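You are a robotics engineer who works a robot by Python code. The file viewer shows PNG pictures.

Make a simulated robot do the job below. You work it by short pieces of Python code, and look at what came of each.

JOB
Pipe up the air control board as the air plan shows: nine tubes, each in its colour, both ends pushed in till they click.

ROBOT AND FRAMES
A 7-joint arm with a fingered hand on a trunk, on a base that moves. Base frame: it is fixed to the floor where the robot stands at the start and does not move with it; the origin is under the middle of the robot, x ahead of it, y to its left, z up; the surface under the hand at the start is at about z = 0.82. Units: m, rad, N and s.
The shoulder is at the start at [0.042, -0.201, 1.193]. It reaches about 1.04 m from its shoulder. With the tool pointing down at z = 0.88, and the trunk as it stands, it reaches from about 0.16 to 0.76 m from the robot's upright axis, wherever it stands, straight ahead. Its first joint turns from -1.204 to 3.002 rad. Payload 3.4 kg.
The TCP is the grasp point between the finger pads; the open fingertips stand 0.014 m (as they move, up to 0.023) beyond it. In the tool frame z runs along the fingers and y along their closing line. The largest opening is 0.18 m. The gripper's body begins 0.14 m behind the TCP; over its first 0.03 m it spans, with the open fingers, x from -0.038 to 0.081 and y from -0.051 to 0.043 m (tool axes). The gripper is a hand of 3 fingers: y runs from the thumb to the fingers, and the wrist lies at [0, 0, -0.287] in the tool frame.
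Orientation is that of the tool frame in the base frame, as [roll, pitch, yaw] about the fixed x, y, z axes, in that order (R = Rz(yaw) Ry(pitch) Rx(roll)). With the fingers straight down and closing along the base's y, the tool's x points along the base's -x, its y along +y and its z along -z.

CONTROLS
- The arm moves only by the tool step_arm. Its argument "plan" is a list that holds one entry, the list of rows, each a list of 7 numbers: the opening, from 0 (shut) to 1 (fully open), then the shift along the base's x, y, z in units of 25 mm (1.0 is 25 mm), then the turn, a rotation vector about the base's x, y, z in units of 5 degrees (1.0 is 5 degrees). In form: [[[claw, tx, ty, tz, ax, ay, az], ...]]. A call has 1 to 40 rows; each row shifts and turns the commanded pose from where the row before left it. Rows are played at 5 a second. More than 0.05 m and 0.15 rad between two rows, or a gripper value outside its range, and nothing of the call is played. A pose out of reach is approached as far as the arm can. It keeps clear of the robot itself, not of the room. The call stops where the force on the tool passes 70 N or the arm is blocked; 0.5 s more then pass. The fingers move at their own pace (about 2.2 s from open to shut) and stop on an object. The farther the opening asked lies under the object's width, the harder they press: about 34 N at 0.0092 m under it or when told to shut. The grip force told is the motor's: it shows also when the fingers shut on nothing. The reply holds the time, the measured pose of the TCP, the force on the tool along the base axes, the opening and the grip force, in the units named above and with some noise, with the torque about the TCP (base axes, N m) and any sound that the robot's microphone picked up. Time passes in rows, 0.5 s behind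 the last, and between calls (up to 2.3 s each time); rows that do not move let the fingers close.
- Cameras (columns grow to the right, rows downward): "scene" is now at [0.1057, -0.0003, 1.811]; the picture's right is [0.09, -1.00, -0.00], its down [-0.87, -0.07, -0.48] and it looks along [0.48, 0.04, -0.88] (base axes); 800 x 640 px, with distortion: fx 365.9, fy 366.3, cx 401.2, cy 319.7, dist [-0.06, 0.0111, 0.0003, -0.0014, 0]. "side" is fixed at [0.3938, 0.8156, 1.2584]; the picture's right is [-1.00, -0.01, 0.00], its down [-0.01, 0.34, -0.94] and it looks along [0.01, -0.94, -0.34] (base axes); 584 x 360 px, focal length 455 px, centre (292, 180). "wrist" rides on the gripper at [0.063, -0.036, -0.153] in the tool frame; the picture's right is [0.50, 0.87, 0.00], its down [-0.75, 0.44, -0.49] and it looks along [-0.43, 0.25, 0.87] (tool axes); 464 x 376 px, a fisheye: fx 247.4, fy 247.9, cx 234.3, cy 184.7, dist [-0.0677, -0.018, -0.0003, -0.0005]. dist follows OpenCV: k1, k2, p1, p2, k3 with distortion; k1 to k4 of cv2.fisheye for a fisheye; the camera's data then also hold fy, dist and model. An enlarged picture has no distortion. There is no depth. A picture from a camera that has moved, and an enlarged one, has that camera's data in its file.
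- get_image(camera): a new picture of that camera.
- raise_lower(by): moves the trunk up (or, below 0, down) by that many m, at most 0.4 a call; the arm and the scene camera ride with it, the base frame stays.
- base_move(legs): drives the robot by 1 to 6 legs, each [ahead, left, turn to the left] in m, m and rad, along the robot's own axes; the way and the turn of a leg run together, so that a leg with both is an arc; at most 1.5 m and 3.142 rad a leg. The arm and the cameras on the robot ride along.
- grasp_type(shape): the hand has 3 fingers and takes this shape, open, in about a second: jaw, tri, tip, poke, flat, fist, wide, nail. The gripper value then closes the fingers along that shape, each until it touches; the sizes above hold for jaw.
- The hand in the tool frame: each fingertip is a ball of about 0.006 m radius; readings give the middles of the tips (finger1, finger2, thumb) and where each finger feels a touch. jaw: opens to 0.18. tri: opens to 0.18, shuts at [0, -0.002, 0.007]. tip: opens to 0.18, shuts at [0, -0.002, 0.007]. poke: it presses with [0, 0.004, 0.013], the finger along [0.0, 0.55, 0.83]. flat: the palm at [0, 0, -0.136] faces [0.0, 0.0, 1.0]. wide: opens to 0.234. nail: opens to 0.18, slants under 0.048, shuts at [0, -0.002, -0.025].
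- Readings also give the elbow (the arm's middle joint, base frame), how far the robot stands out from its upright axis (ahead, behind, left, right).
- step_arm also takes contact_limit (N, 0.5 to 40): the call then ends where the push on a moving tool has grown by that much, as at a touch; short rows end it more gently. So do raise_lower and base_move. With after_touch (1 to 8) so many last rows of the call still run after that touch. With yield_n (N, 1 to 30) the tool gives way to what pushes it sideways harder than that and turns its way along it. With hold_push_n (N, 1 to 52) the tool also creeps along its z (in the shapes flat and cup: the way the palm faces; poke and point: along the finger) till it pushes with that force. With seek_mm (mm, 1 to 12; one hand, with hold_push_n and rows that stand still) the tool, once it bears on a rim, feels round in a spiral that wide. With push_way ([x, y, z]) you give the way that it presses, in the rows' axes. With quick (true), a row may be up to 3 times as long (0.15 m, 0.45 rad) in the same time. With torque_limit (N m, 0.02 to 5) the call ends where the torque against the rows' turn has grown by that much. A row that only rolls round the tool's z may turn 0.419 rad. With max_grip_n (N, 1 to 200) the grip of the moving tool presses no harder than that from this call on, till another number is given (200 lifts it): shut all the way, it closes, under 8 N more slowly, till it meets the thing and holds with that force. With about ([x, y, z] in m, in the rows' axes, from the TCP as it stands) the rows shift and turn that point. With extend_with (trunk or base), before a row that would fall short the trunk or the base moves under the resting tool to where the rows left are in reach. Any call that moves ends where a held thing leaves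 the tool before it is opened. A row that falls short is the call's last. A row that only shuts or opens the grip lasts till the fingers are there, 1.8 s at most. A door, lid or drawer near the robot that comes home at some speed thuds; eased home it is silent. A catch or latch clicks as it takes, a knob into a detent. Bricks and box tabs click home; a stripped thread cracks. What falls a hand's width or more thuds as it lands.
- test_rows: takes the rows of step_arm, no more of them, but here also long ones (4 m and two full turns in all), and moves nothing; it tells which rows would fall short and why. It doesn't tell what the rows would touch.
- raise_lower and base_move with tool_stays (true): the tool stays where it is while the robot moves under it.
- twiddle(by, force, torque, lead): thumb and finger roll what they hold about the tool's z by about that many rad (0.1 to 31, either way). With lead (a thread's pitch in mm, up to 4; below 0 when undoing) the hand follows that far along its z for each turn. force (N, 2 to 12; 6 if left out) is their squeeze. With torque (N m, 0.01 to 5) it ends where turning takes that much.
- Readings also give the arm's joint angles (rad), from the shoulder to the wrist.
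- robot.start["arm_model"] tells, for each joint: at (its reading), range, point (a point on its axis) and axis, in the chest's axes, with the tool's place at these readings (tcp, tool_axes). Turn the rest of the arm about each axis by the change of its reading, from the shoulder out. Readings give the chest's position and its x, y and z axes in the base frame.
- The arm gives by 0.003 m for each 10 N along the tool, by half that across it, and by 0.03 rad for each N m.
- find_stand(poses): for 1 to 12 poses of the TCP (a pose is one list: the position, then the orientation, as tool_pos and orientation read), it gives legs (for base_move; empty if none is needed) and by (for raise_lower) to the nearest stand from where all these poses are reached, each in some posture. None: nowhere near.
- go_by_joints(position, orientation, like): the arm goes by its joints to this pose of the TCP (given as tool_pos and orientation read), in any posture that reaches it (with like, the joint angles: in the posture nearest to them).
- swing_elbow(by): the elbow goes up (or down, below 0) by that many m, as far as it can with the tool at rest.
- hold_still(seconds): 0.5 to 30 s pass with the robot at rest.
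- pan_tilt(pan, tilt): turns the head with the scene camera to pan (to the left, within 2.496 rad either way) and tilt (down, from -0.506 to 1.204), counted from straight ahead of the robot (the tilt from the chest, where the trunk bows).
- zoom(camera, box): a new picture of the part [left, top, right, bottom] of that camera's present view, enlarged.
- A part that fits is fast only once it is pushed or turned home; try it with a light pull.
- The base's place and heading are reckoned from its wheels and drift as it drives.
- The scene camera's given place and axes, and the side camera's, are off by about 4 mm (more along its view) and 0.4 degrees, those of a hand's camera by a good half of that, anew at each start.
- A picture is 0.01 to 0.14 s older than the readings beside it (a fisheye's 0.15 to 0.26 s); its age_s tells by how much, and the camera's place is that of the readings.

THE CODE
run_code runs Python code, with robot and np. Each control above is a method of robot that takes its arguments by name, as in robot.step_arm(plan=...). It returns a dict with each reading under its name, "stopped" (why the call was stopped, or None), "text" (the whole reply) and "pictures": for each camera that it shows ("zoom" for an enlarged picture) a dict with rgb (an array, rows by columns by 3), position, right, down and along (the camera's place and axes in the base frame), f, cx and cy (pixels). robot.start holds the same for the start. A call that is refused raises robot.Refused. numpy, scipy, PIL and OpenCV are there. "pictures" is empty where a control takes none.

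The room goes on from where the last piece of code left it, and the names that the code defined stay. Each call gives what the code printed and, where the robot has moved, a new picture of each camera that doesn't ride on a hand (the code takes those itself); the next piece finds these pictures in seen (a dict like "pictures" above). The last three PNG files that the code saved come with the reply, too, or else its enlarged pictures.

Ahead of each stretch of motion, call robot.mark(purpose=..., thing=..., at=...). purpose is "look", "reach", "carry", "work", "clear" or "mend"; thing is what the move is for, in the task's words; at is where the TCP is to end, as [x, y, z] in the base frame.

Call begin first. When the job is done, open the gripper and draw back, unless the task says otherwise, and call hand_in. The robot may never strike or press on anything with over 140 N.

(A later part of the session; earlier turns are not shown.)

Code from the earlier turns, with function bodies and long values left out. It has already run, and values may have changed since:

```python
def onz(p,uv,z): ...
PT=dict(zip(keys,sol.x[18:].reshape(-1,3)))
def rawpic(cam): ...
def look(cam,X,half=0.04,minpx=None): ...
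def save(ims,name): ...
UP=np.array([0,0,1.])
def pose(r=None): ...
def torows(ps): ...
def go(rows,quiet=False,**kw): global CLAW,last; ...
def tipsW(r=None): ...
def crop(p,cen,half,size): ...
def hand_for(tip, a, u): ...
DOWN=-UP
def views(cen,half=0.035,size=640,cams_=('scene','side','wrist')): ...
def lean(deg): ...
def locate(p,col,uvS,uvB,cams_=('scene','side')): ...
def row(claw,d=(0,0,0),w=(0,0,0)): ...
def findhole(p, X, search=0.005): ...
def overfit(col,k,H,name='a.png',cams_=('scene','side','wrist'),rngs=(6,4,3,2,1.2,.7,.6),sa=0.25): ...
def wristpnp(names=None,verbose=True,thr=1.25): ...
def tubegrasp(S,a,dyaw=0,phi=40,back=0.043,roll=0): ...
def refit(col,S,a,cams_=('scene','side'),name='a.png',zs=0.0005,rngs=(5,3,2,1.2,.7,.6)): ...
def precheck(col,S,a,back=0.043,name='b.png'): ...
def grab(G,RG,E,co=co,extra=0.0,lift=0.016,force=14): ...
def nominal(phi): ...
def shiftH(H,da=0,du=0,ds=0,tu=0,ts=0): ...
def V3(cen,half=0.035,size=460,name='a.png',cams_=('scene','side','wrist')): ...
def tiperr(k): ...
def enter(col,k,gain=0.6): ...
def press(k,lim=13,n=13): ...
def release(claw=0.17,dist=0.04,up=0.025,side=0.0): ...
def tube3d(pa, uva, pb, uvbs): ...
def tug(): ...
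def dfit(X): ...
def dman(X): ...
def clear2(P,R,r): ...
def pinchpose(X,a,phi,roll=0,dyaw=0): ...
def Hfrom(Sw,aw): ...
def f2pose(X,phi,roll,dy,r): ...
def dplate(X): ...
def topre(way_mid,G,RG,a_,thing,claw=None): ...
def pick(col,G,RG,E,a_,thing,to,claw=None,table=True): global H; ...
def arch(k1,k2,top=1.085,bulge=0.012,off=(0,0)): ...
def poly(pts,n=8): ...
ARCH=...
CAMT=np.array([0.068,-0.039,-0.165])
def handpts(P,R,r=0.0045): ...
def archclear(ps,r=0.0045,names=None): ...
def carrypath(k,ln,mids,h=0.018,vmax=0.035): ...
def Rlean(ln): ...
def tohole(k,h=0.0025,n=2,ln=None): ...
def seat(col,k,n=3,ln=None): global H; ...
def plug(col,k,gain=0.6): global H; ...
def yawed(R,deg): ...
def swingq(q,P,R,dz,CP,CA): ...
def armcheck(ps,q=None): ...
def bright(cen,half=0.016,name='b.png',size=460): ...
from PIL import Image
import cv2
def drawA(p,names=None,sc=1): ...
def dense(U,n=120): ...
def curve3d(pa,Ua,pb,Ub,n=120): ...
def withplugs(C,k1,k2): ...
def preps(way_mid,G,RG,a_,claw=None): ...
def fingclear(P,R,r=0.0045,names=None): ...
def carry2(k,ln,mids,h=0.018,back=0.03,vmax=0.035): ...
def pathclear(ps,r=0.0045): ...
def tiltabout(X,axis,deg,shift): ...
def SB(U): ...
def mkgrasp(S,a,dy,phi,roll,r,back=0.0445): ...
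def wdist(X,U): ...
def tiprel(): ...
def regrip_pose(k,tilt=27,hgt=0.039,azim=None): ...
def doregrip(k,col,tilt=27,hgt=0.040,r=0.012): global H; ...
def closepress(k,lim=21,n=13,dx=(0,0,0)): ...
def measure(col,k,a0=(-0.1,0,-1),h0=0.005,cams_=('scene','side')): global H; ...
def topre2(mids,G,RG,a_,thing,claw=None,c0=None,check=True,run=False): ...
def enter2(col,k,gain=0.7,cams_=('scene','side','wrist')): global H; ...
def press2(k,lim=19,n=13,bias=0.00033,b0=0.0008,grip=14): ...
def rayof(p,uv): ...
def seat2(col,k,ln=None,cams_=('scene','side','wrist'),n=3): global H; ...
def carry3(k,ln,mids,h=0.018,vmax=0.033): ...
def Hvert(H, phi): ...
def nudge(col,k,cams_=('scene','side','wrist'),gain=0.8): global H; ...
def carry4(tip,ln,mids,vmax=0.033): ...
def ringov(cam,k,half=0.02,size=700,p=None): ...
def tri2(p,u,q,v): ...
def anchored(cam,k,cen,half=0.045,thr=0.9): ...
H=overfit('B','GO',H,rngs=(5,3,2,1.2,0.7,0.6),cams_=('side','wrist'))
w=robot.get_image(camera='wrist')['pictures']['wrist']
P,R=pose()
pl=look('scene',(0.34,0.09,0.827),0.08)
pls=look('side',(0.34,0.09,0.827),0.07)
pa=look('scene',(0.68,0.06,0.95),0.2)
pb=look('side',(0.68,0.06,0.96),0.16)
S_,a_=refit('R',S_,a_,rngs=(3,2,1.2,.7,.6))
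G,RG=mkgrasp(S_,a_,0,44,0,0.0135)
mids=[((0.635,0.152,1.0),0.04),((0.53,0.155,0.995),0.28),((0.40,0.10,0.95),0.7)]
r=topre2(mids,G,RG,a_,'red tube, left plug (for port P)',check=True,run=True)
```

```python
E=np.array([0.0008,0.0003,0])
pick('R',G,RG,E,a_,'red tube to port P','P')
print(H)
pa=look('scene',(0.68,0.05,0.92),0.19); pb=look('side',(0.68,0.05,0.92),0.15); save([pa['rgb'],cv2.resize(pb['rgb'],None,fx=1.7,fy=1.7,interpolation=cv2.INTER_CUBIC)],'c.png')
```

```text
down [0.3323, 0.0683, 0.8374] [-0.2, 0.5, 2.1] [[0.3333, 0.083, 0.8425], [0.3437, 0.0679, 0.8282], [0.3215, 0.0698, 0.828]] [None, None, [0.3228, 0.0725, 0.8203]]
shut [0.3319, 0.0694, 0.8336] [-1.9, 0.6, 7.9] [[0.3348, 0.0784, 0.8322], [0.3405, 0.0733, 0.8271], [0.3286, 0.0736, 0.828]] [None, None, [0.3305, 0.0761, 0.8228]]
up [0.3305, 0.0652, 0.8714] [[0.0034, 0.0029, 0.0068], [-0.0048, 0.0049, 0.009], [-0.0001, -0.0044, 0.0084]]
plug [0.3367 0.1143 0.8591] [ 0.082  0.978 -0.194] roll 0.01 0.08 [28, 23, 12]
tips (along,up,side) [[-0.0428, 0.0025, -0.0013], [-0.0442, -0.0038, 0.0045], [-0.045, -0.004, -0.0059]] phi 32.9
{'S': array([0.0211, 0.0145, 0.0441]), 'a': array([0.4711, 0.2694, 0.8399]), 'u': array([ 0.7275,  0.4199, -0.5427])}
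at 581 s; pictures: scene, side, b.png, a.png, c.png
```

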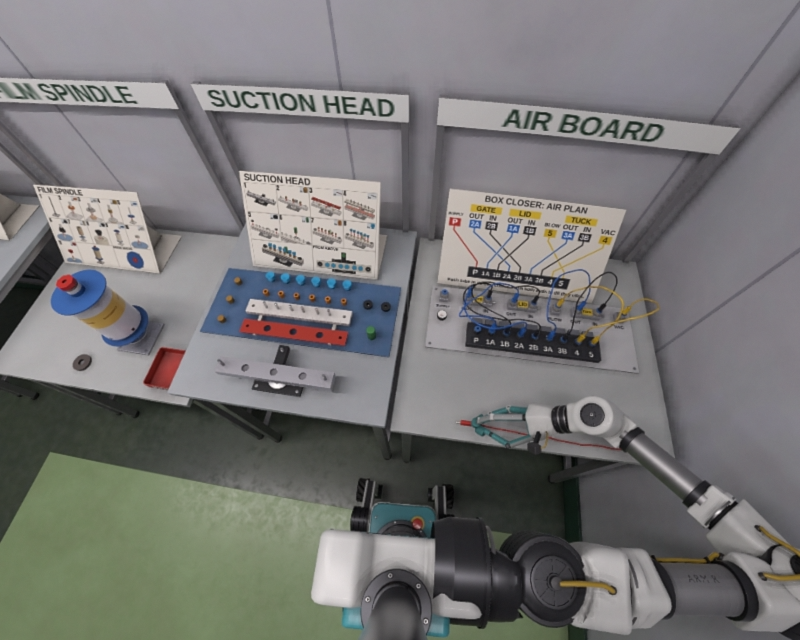

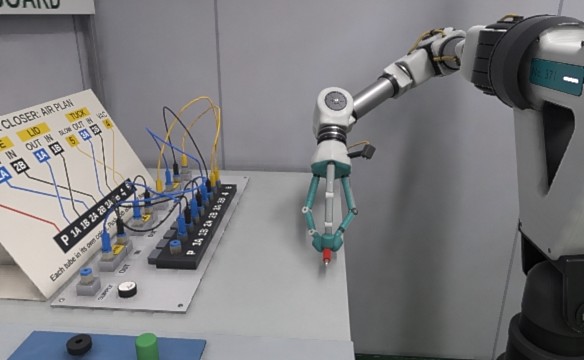

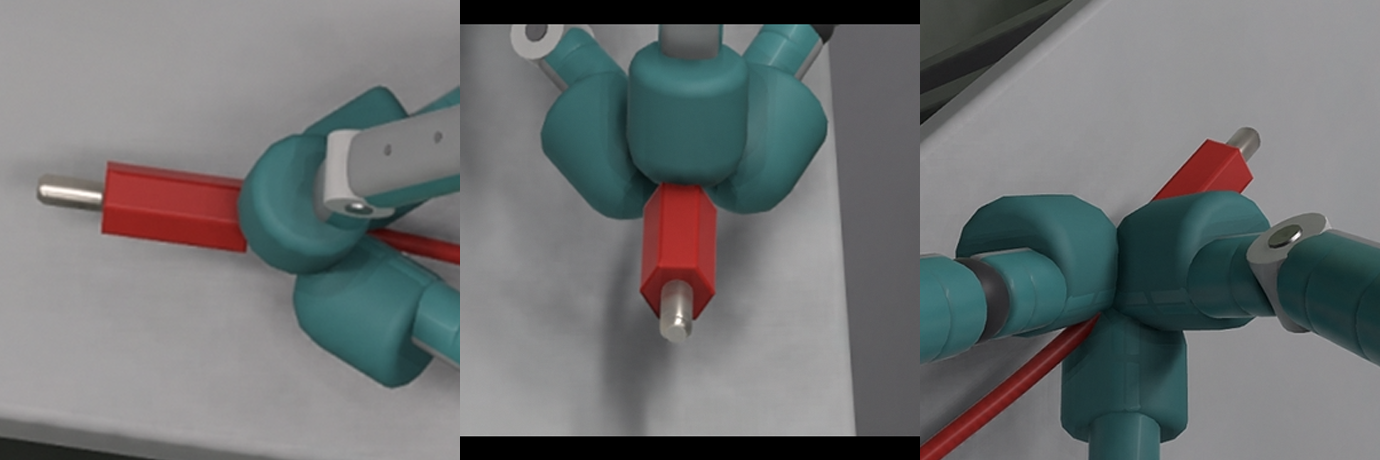

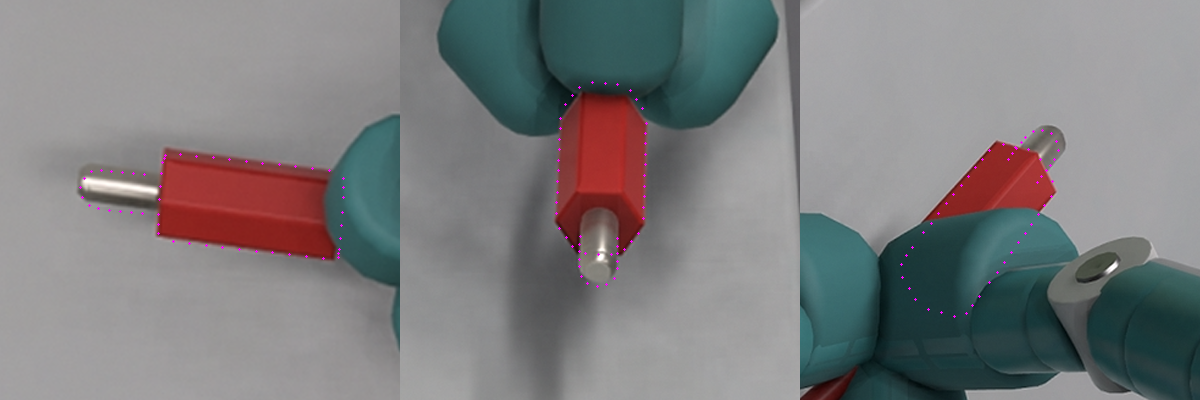

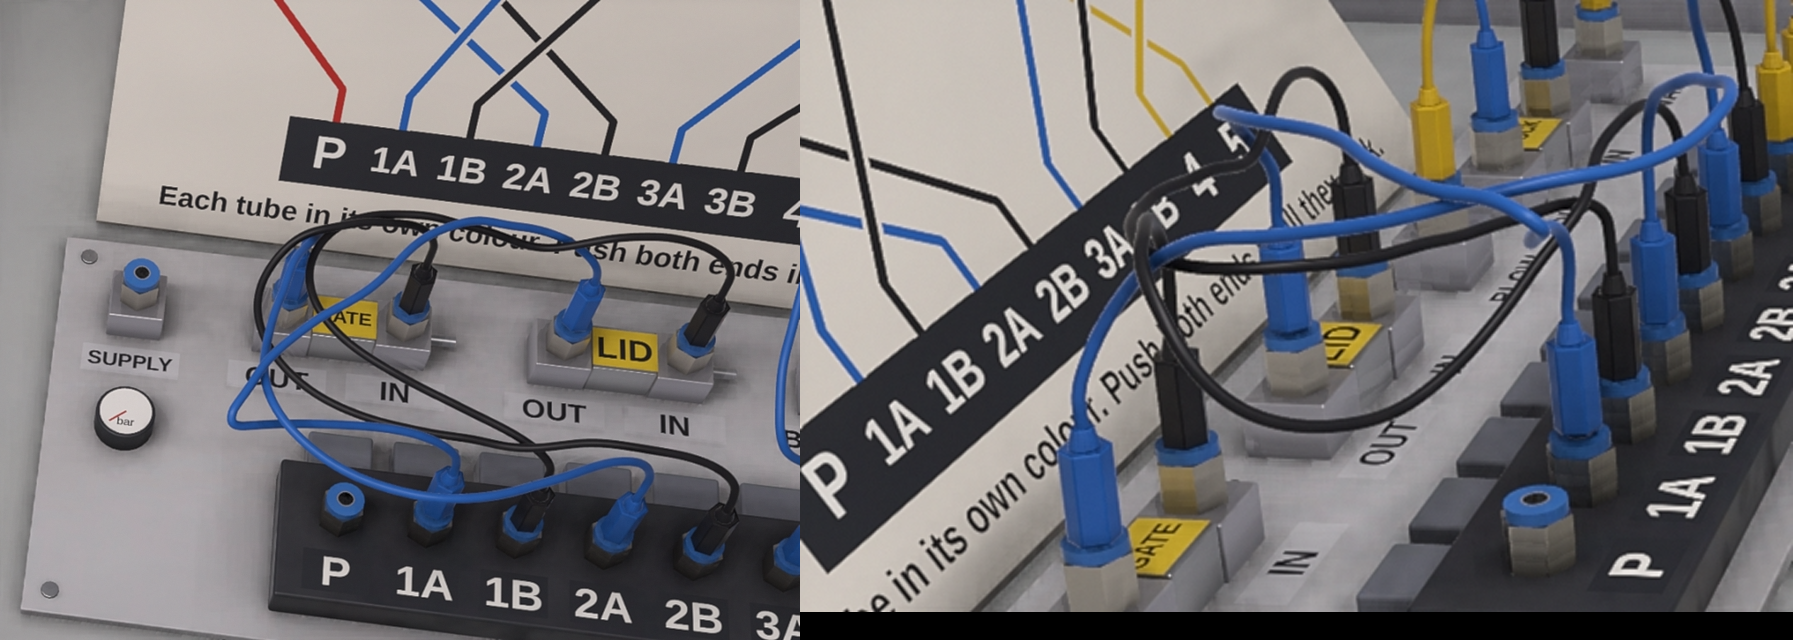

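```python
def seatview(keys,cam='side',half=0.022,size=330,name='a.png'):
    ims=[]
    for k in keys:
        p=crop(look(cam,PT[k]+UP*0.008,half+0.004),PT[k]+UP*0.008,half,size)
        im=np.ascontiguousarray((255*(p['rgb']/255.)**0.65).astype(np.uint8)); cv2.putText(im,k,(4,22),cv2.FONT_HERSHEY_SIMPLEX,0.8,(255,0,255),2); ims.append(im)
    while len(ims)%4: ims.append(ims[0]*0)
    Image.fromarray(np.vstack([np.hstack(ims[i:i+4]) for i in range(0,len(ims),4)])).save(name)
seatview(['GO','GI','LO','LI','1A','1B','2A','2B'])
seatview(['GO','GI','LO','LI','1A','1B','2A','2B'],'scene',name='b.png')
```

```text
at 581 s; pictures: a.png, b.png
```

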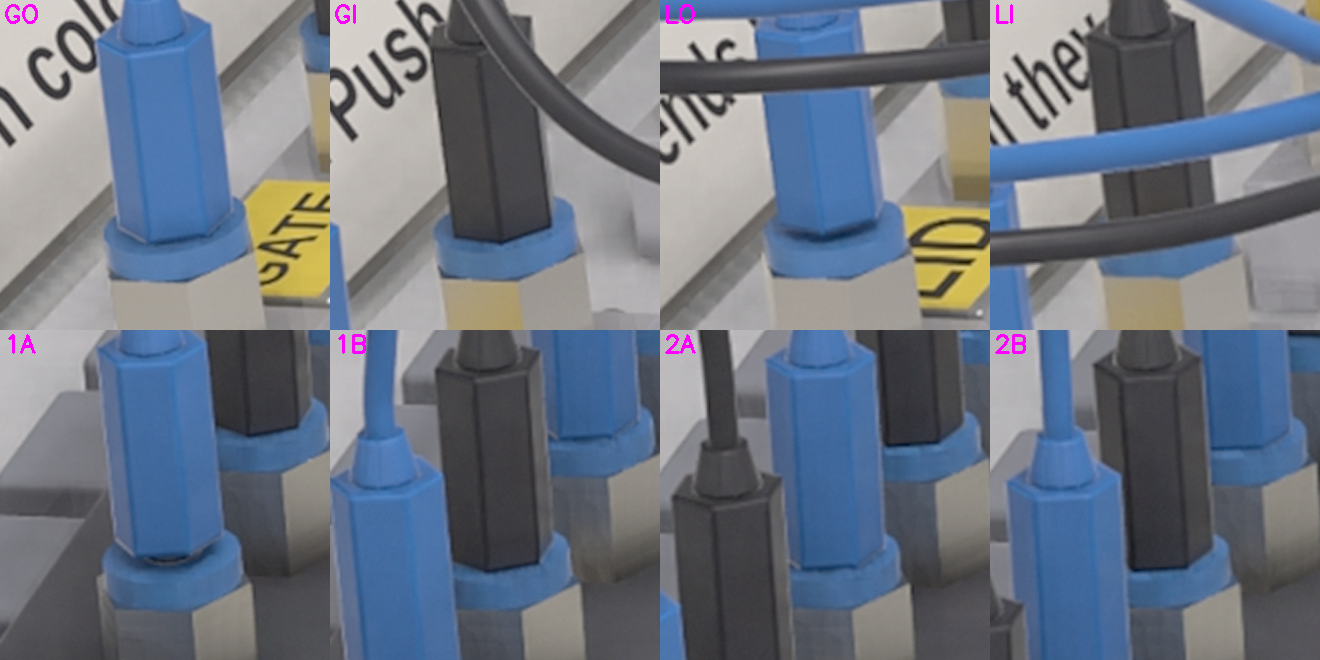

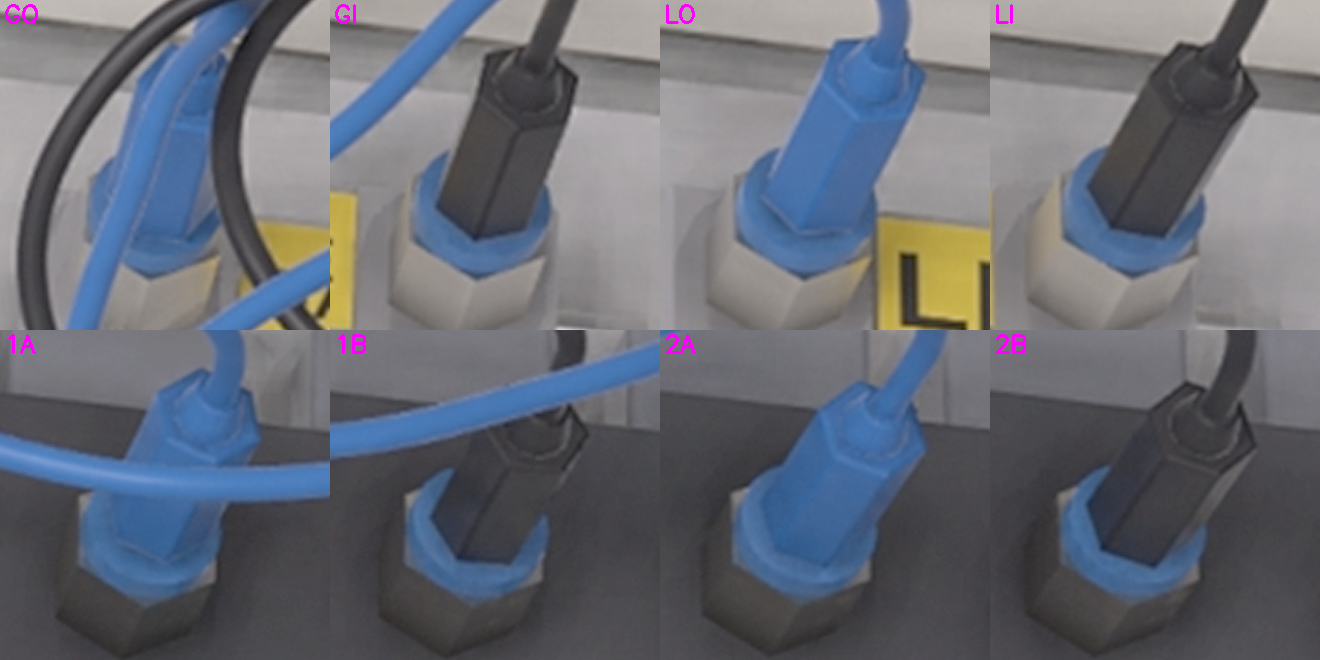

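```python
pa=look('scene',(0.62,0.05,0.92),0.2); pb=look('side',(0.62,0.05,0.94),0.17)
A=(255*(pa['rgb']/255.)**0.7).astype(np.uint8); B=(255*(pb['rgb']/255.)**0.7).astype(np.uint8)
print(A.shape,B.shape)
Image.fromarray(A).resize((A.shape[1]*3//2,A.shape[0]*3//2),Image.LANCZOS).save('a.png')
Image.fromarray(B).resize((B.shape[1]*2,B.shape[0]*2),Image.LANCZOS).save('b.png')
w=rawpic('scene'); Image.fromarray(w['rgb']).save('c.png')
print(pose())
```

```text
(640, 800, 3) (360, 584, 3)
(array([0.3305, 0.0652, 0.8714]), array([[-0.4419,  0.8952,  0.0578],
       [ 0.6429,  0.2711,  0.7164],
       [ 0.6257,  0.3537, -0.6953]]))
at 581 s; pictures: a.png, b.png, c.png
```

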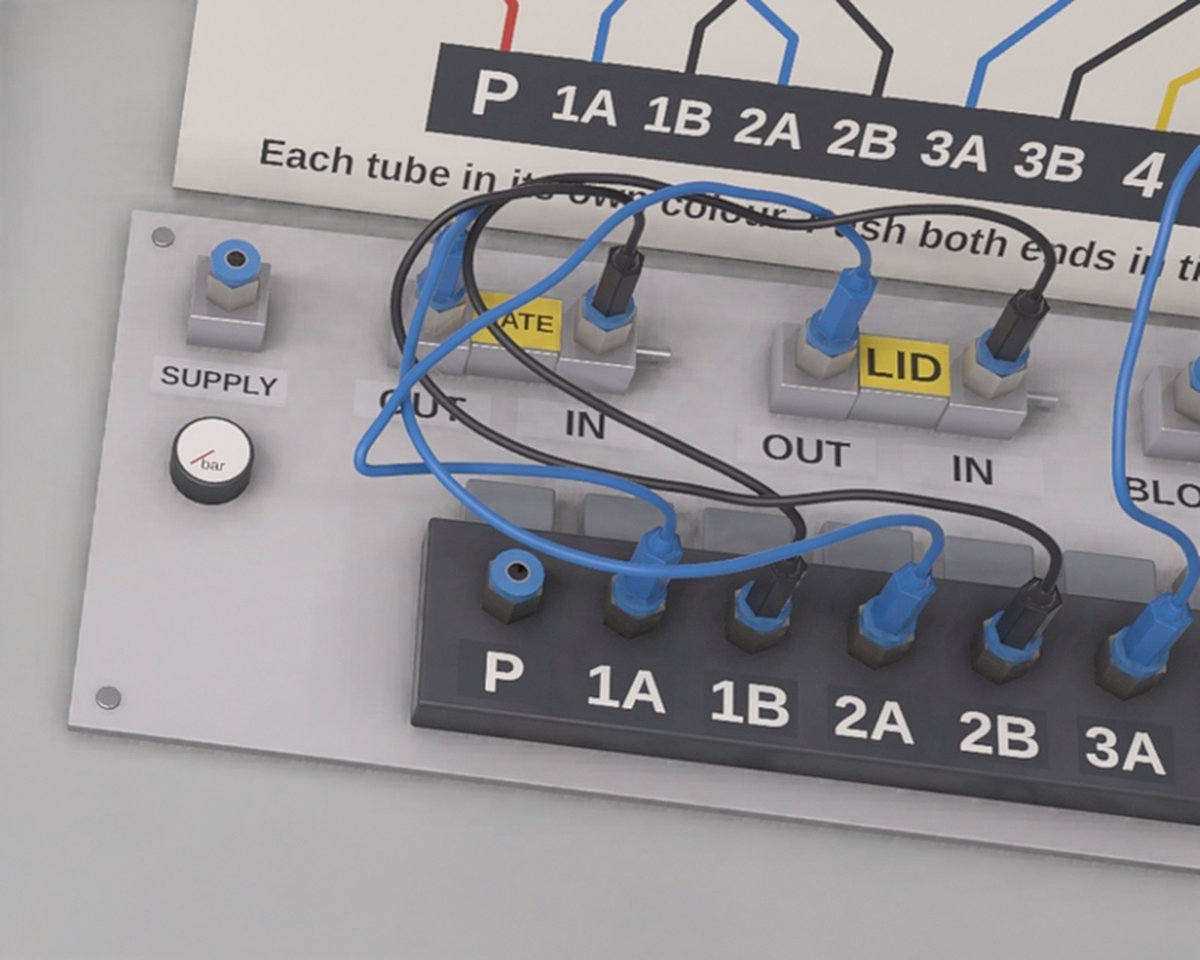

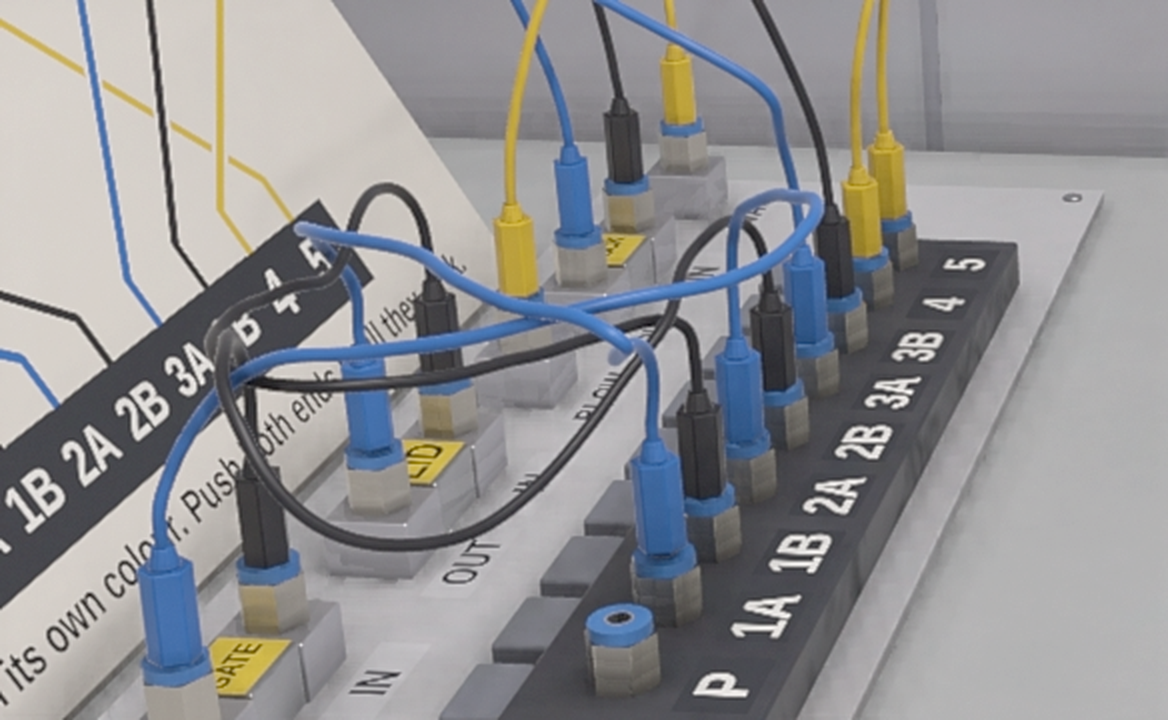

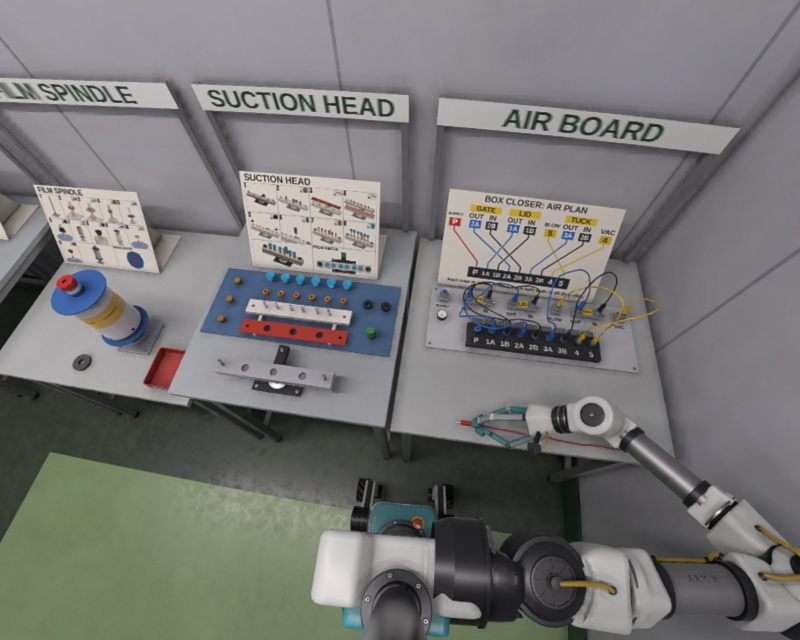

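```python
def tr(Ua,Ub): return curve3d(pa,np.array(Ua)/1.5,pb,np.array(Ub)/2.0)
ARCH['g']=tr([(455,228),(465,212),(448,235),(428,285),(412,350),(405,400),(430,460),(490,520),(560,552),(660,573),(750,562),(830,537),(900,520),(935,530),(928,565)],
 [(163,548),(160,500),(190,430),(235,375),(280,357),(400,348),(520,322),(620,300),(720,282),(790,250),(815,215),(800,197),(760,200),(735,225),(735,335)])
ARCH['e']=tr([(862,268),(860,240),(820,210),(760,197),(700,188),(650,200),(590,245),(520,295),(440,350),(390,405),(360,460),(375,470),(480,468),(560,473),(630,490),(665,510),(668,530)],
 [(360,340),(357,290),(335,250),(300,228),(330,235),(400,248),(470,285),(530,307),(580,318),(625,345),(615,350),(640,345),(655,380),(655,440)])
ARCH['d']=tr([(1038,290),(1050,255),(1020,222),(950,208),(870,215),(810,222),(740,205),(660,185),(590,178),(520,185),(480,220),(468,270),(490,325),(560,380),(650,425),(740,470),(790,500),(800,530),(793,555)],
 [(432,275),(425,230),(390,187),(355,215),(335,270),(270,295),(225,320),(212,350),(235,380),(300,385),(400,380),(500,360),(590,338),(660,322),(690,335),(697,390)])
ARCH['f']=tr([(632,245),(640,215),(620,195),(560,187),(490,197),(430,235),(397,300),(410,360),(470,425),(570,468),(680,490),(780,498),(870,495),(960,505),(1030,525),(1057,560),(1047,585)],
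 [(252,460),(250,400),(240,350),(228,335),(220,380),(250,460),(300,520),(400,545),(480,525),(560,450),(630,370),(675,300),(700,245),(740,220),(762,245),(770,290)])
np.set_printoptions(precision=3,suppress=True,linewidth=160)
for k in 'gedf': print(k, ARCH[k][::3].round(3).tolist())
import matplotlib; matplotlib.use('Agg'); import matplotlib.pyplot as plt
```

```text
res mm [0.5 1.2 2.2] len 0.4
res mm [0.4 0.9 2.6] len 0.411
res mm [0.3 1.  1.8] len 0.412
res mm [0.4 1.2 1.9] len 0.425
g [[0.728, 0.091, 0.904], [0.721, 0.092, 0.926], [0.706, 0.095, 0.947], [0.684, 0.104, 0.963], [0.661, 0.111, 0.968], [0.639, 0.116, 0.972], [0.619, 0.12, 0.979], [0.599, 0.12, 0.984], [0.582, 0.111, 0.984], [0.568, 0.096, 0.982], [0.561, 0.078, 0.98], [0.557, 0.059, 0.977], [0.555, 0.04, 0.979], [0.561, 0.019, 0.976], [0.572, -0.002, 0.97], [0.587, -0.025, 0.96], [0.6, -0.053, 0.938], [0.603, -0.061, 0.909]]
e [[0.72, -0.049, 0.906], [0.716, -0.044, 0.924], [0.716, -0.025, 0.945], [0.71, 0.002, 0.959], [0.702, 0.03, 0.971], [0.685, 0.05, 0.977], [0.665, 0.069, 0.981], [0.647, 0.087, 0.983], [0.632, 0.104, 0.984], [0.616, 0.118, 0.985], [0.602, 0.128, 0.985], [0.588, 0.134, 0.984], [0.589, 0.118, 0.973], [0.599, 0.092, 0.961], [0.604, 0.067, 0.951], [0.605, 0.042, 0.941], [0.607, 0.026, 0.92], [0.611, 0.023, 0.904]]
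d [[0.715, -0.109, 0.906], [0.718, -0.101, 0.933], [0.723, -0.072, 0.94], [0.717, -0.042, 0.942], [0.715, -0.016, 0.939], [0.719, 0.013, 0.945], [0.718, 0.043, 0.952], [0.713, 0.074, 0.956], [0.696, 0.092, 0.951], [0.676, 0.095, 0.951], [0.66, 0.088, 0.95], [0.647, 0.075, 0.948], [0.636, 0.049, 0.942], [0.628, 0.022, 0.934], [0.618, -0.004, 0.929], [0.606, -0.017, 0.916]]
f [[0.726, 0.029, 0.902], [0.722, 0.032, 0.927], [0.715, 0.062, 0.951], [0.704, 0.091, 0.956], [0.695, 0.109, 0.942], [0.683, 0.115, 0.926], [0.669, 0.11, 0.914], [0.654, 0.095, 0.905], [0.641, 0.077, 0.904], [0.629, 0.061, 0.914], [0.62, 0.038, 0.921], [0.615, 0.012, 0.924], [0.606, -0.003, 0.94], [0.607, -0.029, 0.943], [0.612, -0.059, 0.933], [0.607, -0.086, 0.932], [0.601, -0.101, 0.908]]
Traceback (most recent call last):
  File "code289", line 12, in <module>
    import matplotlib; matplotlib.use('Agg'); import matplotlib.pyplot as plt
    ^^^^^^^^^^^^^^^^^
ModuleNotFoundError: No module named 'matplotlib'
at 581 s; pictures: none, as the robot has not moved
```

```python
H0=dict(H); H=Hvert(H0,38)
for ln in (-20,-5,10,25):
    ps=carry2('P',ln,[((0.40,0.072,0.93),0.42),((0.50,0.072,0.952),0.88)],h=0.016,back=0.045)
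    print('lean',ln,'end',ps[-1][0].round(3)); pathclear(ps); archclear(ps); armcheck(ps)
    print(' end only',end=''); archclear(ps[-1:])
    Ph,Rh=hand_for(PT['P']-UP*0.013,DOWN,lean(ln)); print(' seated',end=''); archclear([(Ph,Rh)]); print(fingclear(Ph,Rh,0.0045))
H=H0
```

```text
lean -20 end [0.61  0.063 0.947]
18 [0.542 0.056 0.958] [0.542 0.062 0.894] {'g': [24, 12, 3, 97, 140]}
19 [0.575 0.051 0.959] [0.578 0.054 0.895] {'e': [23, 19, 19, 130, 180], 'g': [20, 1, 13, 78, 118]}
20 [0.599 0.058 0.952] [0.601 0.061 0.888] {'e': [0, -5, -4, 108, 157], 'd': [31, 29, 25, 136, 154], 'f': [29, 31, 28, 119, 133], 'g': [22, 10, 35, 59, 96]}
21 [0.61  0.063 0.947] [0.612 0.066 0.884] {'e': [2, 1, 4, 97, 145], 'd': [22, 20, 15, 126, 142], 'f': [21, 24, 21, 111, 121], 'g': [21, 10, 44, 50, 84]}
22 {('e', 'fing'): (-0.005, 20), ('d', 'fing'): (0.015, 21), ('f', 'fing'): (0.021, 21), ('g', 'fing'): (0.001, 19)}
{('wall', 'elbow'): (0.043, 0)} q [ 1.94  1.07 -1.92  2.   -1.94  0.92  1.85] q6max 1.12 elbow [ 0.245 -0.277  1.247]
 end only1 {('e', 'fing'): (0.001, 0), ('d', 'fing'): (0.015, 0), ('f', 'fing'): (0.021, 0), ('g', 'fing'): (0.01, 0)}
 seated1 {('e', 'fing'): (-0.005, 0), ('d', 'fing'): (0.014, 0), ('f', 'fing'): (0.003, 0), ('g', 'fing'): (-0.002, 0), ('g', 'body'): (0.024, 0)}
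{'e': [29, -5, 1, 77, 128], 'd': [36, 32, 14, 105, 121], 'f': [11, 10, 3, 89, 102], 'g': [35, -2, 32, 24, 67]}
lean -5 end [0.609 0.064 0.947]
17 [0.54  0.065 0.958] [0.541 0.071 0.894] {'g': [26, 11, 9, 101, 146]}
18 [0.574 0.063 0.959] [0.577 0.065 0.895] {'e': [23, 17, 19, 115, 182], 'g': [20, 0, 10, 80, 120]}
19 [0.598 0.063 0.952] [0.601 0.066 0.888] {'e': [2, -4, -5, 96, 160], 'd': [33, 30, 27, 140, 168], 'f': [31, 32, 29, 131, 149], 'g': [24, 9, 28, 62, 98]}
20 [0.609 0.064 0.947] [0.612 0.066 0.884] {'e': [3, 5, 2, 87, 148], 'd': [23, 19, 17, 129, 157], 'f': [21, 24, 21, 122, 138], 'g': [22, 11, 36, 53, 87]}
21 {('e', 'fing'): (-0.005, 19), ('d', 'fing'): (0.017, 20), ('f', 'fing'): (0.021, 20), ('g', 'fing'): (0.0, 18)}
{('wall', 'elbow'): (0.043, 0)} q [ 1.98  0.95 -1.94  2.04 -2.06  1.1   2.28] q6max 1.24 elbow [ 0.278 -0.249  1.267]
 end only1 {('e', 'fing'): (0.002, 0), ('d', 'fing'): (0.017, 0), ('f', 'fing'): (0.021, 0), ('g', 'fing'): (0.011, 0)}
 seated1 {('e', 'fing'): (-0.005, 0), ('d', 'fing'): (0.019, 0), ('f', 'fing'): (0.004, 0), ('g', 'fing'): (-0.002, 0), ('g', 'body'): (0.028, 0)}
{'e': [30, 0, -5, 68, 132], 'd': [37, 30, 19, 110, 137], 'f': [12, 9, 4, 102, 121], 'g': [41, -2, 23, 28, 70]}
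lean 10 end [0.609 0.065 0.947]
16 [0.541 0.075 0.958] [0.543 0.079 0.894] {'g': [27, 7, 14, 103, 151]}
17 [0.575 0.075 0.959] [0.579 0.076 0.895] {'e': [20, 8, 16, 100, 171], 'g': [21, -1, 5, 81, 123]}
18 [0.598 0.069 0.952] [0.602 0.07  0.888] {'e': [2, -3, -2, 82, 153], 'd': [35, 30, 29, 142, 184], 'g': [26, 9, 23, 62, 101]}
19 [0.609 0.065 0.947] [0.612 0.066 0.884] {'e': [4, 6, -1, 74, 144], 'd': [24, 19, 18, 131, 172], 'f': [22, 23, 22, 133, 154], 'g': [25, 12, 29, 53, 90]}
20 {('e', 'fing'): (-0.003, 18), ('d', 'fing'): (0.018, 19), ('f', 'fing'): (0.022, 19), ('g', 'fing'): (-0.001, 17)}
{('wall', 'elbow'): (0.043, 0)} q [ 2.01  0.8  -1.98  2.01 -2.08  1.28  2.61] q6max 1.37 elbow [ 0.314 -0.209  1.289]
 end only1 {('e', 'fing'): (-0.001, 0), ('d', 'fing'): (0.018, 0), ('f', 'fing'): (0.022, 0), ('g', 'fing'): (0.012, 0)}
 seated1 {('e', 'fing'): (-0.002, 0), ('d', 'fing'): (0.024, 0), ('f', 'fing'): (0.006, 0), ('g', 'fing'): (-0.002, 0), ('g', 'body'): (0.028, 0)}
{'e': [30, 1, -2, 54, 132], 'd': [37, 26, 24, 112, 155], 'f': [13, 8, 6, 114, 138], 'g': [44, -2, 15, 28, 74]}
lean 25 end [0.608 0.066 0.947]
15 [0.546 0.084 0.958] [0.548 0.087 0.894] {'e': [47, 21, 45, 109, 182], 'g': [27, 2, 14, 99, 155]}
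16 [0.578 0.086 0.959] [0.582 0.086 0.895] {'e': [16, -1, 13, 87, 154], 'g': [23, -2, 0, 80, 129]}
17 [0.599 0.074 0.952] [0.603 0.074 0.888] {'e': [4, -1, -4, 69, 137], 'g': [29, 9, 18, 60, 106]}
18 [0.608 0.066 0.947] [0.612 0.066 0.884] {'e': [4, 1, -3, 61, 130], 'd': [24, 18, 19, 128, 182], 'f': [22, 23, 22, 143, 170], 'g': [26, 14, 24, 51, 95]}
19 {('e', 'fing'): (-0.004, 17), ('d', 'fing'): (0.018, 18), ('f', 'fing'): (0.022, 18), ('g', 'fing'): (-0.002, 16)}
{('wall', 'elbow'): (0.043, 0)} q [ 2.41  0.32 -2.57  1.89 -1.71  0.93  3.  ] q6max 0.96 elbow [ 0.323 -0.058  1.436]
 end only1 {('e', 'fing'): (-0.003, 0), ('d', 'fing'): (0.018, 0), ('f', 'fing'): (0.022, 0), ('g', 'fing'): (0.014, 0)}
 seated1 {('e', 'fing'): (-0.005, 0), ('d', 'fing'): (0.02, 0), ('f', 'fing'): (0.007, 0), ('g', 'fing'): (-0.001, 0), ('g', 'body'): (0.026, 0)}
{'e': [31, -5, 3, 40, 119], 'd': [38, 20, 28, 110, 168], 'f': [13, 8, 7, 121, 156], 'g': [44, -1, 8, 26, 80]}
at 581 s; pictures: none, as the robot has not moved
```

```python
H=Hvert(H0,38)
ps=carry2('P',-8,[((0.40,0.072,0.93),0.42),((0.50,0.070,0.950),0.88)],h=0.016,back=0.045)
robot.mark(purpose='carry',thing='red tube plug to port P',at=list(map(float,ps[-1][0])))
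r=go(torows(ps)+[row(0)]*2)
H=overfit('R','P',H,rngs=(12,8,5,3,2,1.2,0.7,0.6))
print(tiprel(), np.degrees(np.arccos(H['a'][2])))
v=views(PT['P']+UP*0.05,0.08,560); save([(255*(p['rgb']/255.)**0.6).astype(np.uint8) for p in v],'b.png')
```

```text
time_s: 585.8 | tool_pos: [0.6092, 0.0621, 0.9472] | orientation: [-2.774, 0.562, -2.445] | ft_force: [0.9, -0.5, -0.1] | mean force: [0.42, 0.14, -0.28] | ft_torque: [0.0, -0.01, 0.0] | gripper_width: 0.0 | finger_force: 6.2 | fingertips: [[0.0034, 0.0042, 0.0068], [-0.0048, 0.0049, 0.009], [-0.0001, -0.0044, 0.0084]] | joint angles: [1.906, 0.998, -1.834, 2.051, -2.054, 1.127, 2.169] | elbow: [0.2734, -0.2574, 1.2445] | joints allow a turn about the tool's z of: [0.873, -5.411]
scene hole shift mm [-0.   0.1] score 1.87
side hole shift mm [0.3 0.1] score 1.72
wrist hole shift mm [-0.8 -1.2] score 1.75
tip-hole mm [ 2.4  1.8 17.4] axis [-0.049  0.019 -0.999] fit 0.06 [14, 31, 2] [-0.002 -0.005  0.002  0.045  0.021 -0.155]
[[-40.3   8.4  -2.3]
 [-42.9   1.9   2.5]
 [-43.9   1.8  -7.9]] 40.57390451714742
at 586 s; pictures: scene, side, a.png, b.png
```

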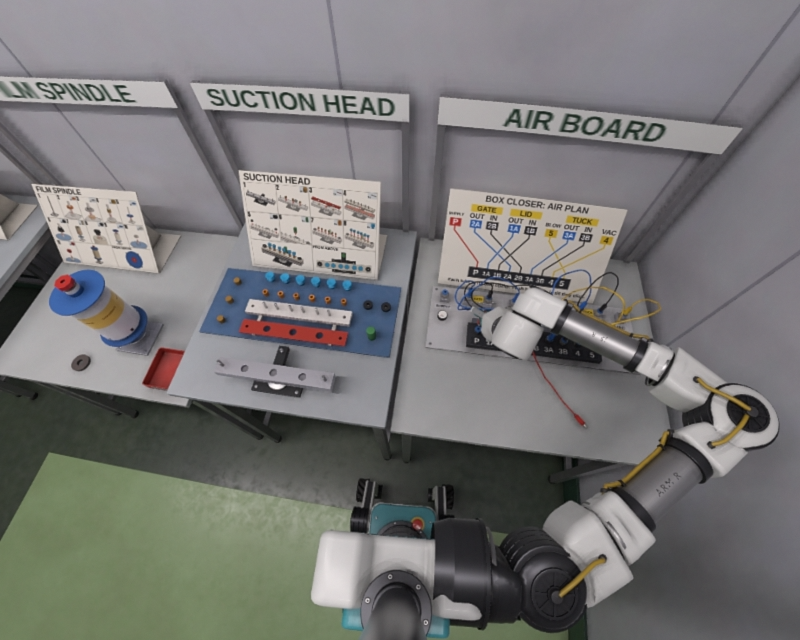

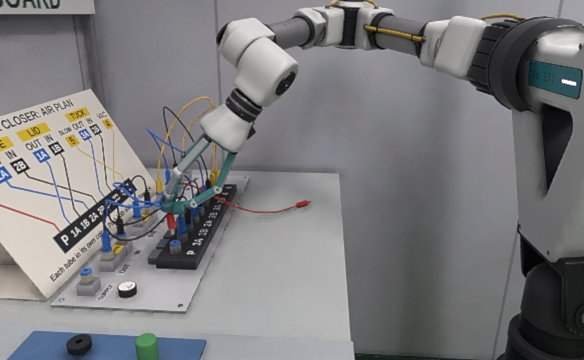

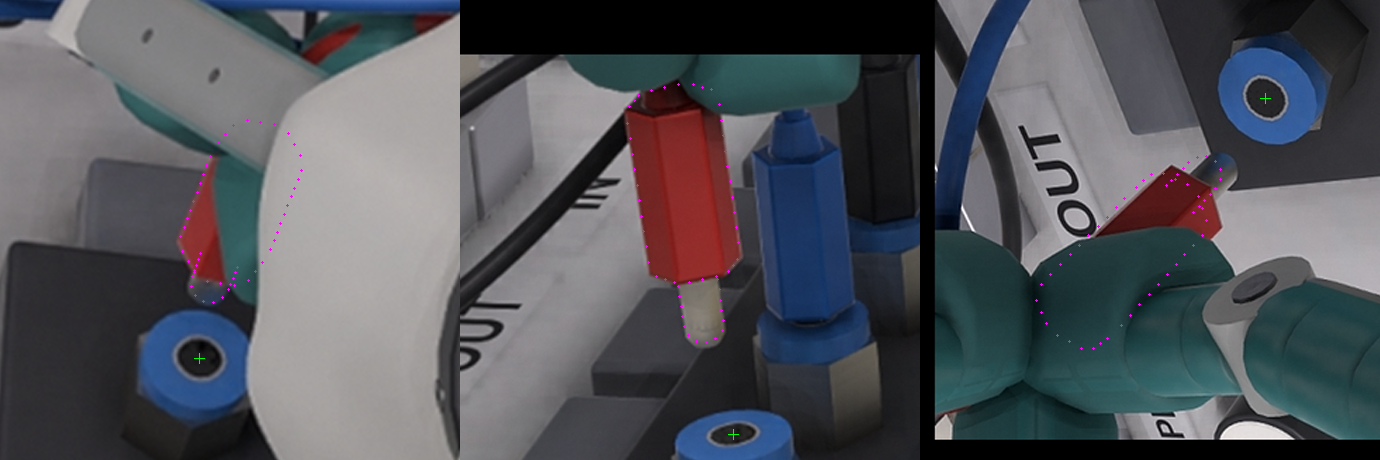

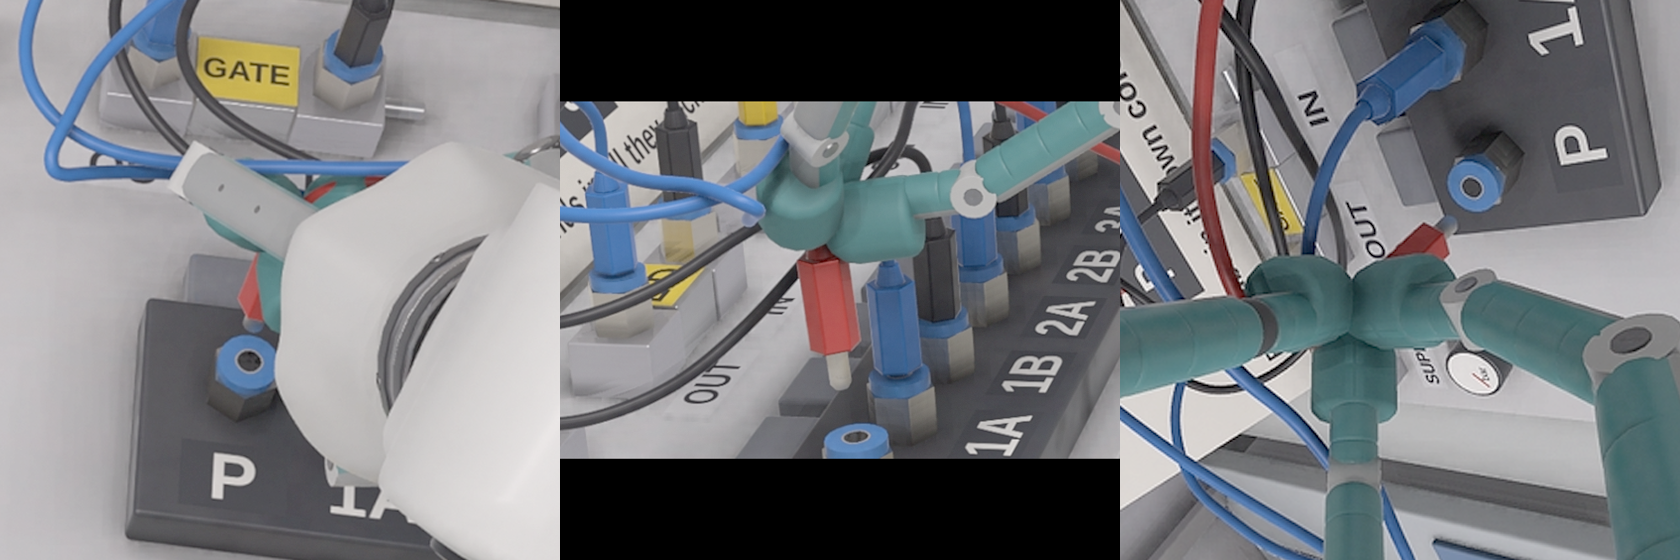

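```python
H1=overfit('R','P',H,rngs=(4,3,2,1.2,0.7,0.6),cams_=('side','wrist'),name='a.png')
H2=overfit('R','P',H,rngs=(4,3,2,1.2,0.7,0.6),name='b.png')
```

```text
side hole shift mm [0.2 0.2] score 1.73
wrist hole shift mm [-0.8 -1.2] score 1.8
tip-hole mm [ 1.8  2.9 18. ] axis [-0.058  0.023 -0.998] fit 0.05 [32, 7] [-0.001  0.     0.001  0.009  0.005 -0.154]
scene hole shift mm [0.1 0.1] score 1.87
side hole shift mm [0.2 0.2] score 1.73
wrist hole shift mm [-0.8 -1.2] score 1.88
tip-hole mm [ 1.8  2.8 17.8] axis [-0.064  0.043 -0.997] fit 0.08 [14, 31, 6] [-0.    -0.    -0.     0.014  0.025  0.914]
at 586 s; pictures: a.png, b.png
```

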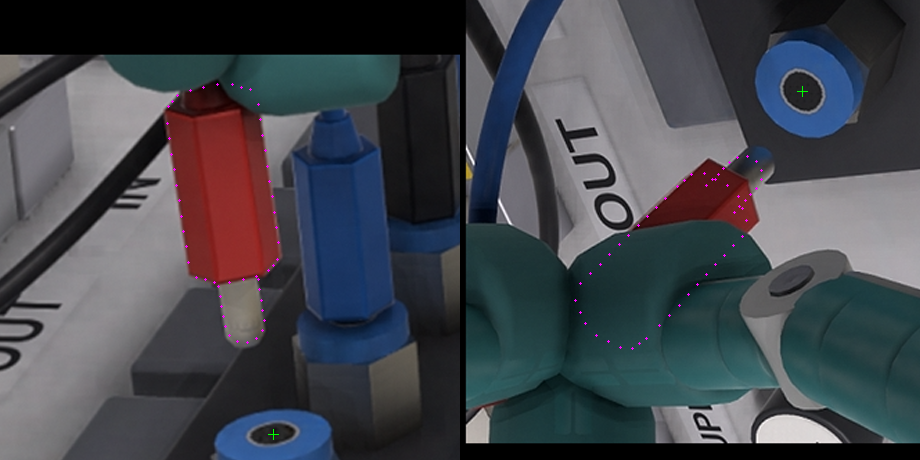

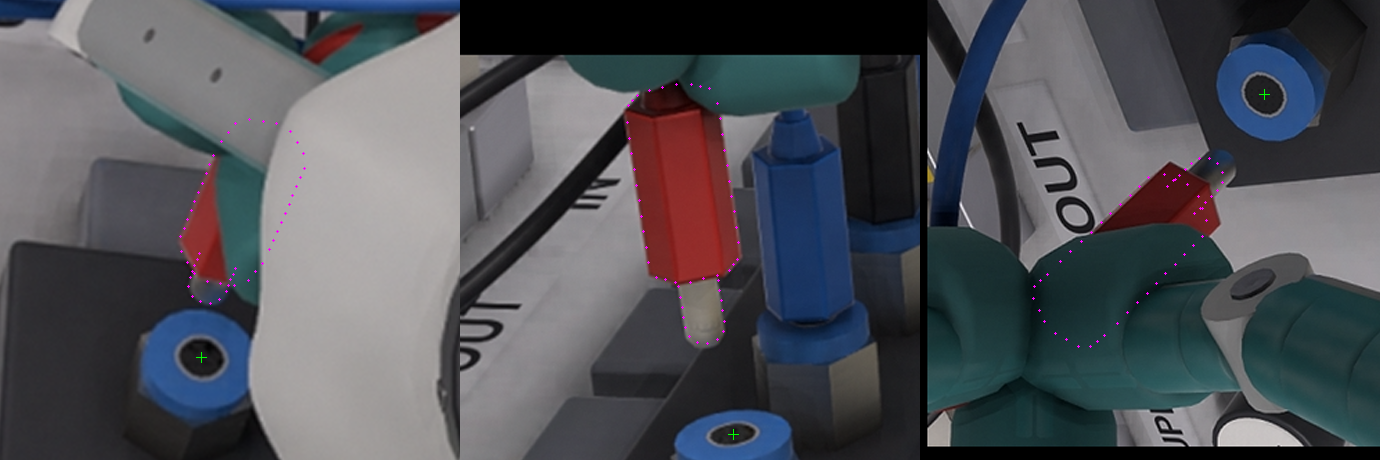

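```python
H=H1
ok=seat2('R','P',ln=-8); print(ok)
```

```text
[0.6043, 0.0622, 0.9319] None
scene hole shift mm [-0.4  0.6] score 0.83
side hole shift mm [0.1 0.2] score 1.62
wrist hole shift mm [ 1.3 -2.2] score 1.51
tip-hole mm [0.6 0.8 3.3] axis [ 0.011  0.001 -1.   ] fit 0.05 [5, 29, 15] [-0.     0.    -0.001 -0.008  0.001 -0.188]
[[-39.5   7.8  -2.2]
 [-42.1   1.3   2.5]
 [-43.2   1.2  -7.9]]
time_s: 589.4 | tool_pos: [0.6042, 0.0612, 0.9237] | orientation: [-2.704, 0.592, -2.394] | ft_force: [0.1, 0.0, -0.2] | ft_torque: [0.01, 0.0, 0.01] | gripper_width: 0.0 | finger_force: 12.3 | fingertips: [[0.0021, 0.0033, 0.0073], [-0.0036, 0.0043, 0.0079], [0.0002, -0.0034, 0.0072]] | joint angles: [1.862, 1.005, -1.864, 2.119, -2.215, 1.117, 2.265] | elbow: [0.2687, -0.2571, 1.2362] | joints allow a turn about the tool's z of: [0.873, -5.585] | stopped in row 9: the force on the tool changed by as much as was asked; the commanded pose now lies on the row's line, as far along as the tool got
depth 4.928613220952949
scene hole shift mm [-0.4  0.5] score 0.38
side hole shift mm [0.2 0.3] score 0.99
wrist hole shift mm [ 0.8 -1.6] score 0.62
tip-hole mm [ 0.  -0.5 -6.6] axis [ 0.003  0.024 -1.   ] fit 0.09 [5, 30, 15] [ 0.002  0.    -0.001  0.006  0.024 -0.175]
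[[-41.8   6.2  -0.9]
 [-44.    2.4   3. ]
 [-45.4   2.5  -5.5]]
not in
False
at 589 s; pictures: scene, side, a.png, c.png
```

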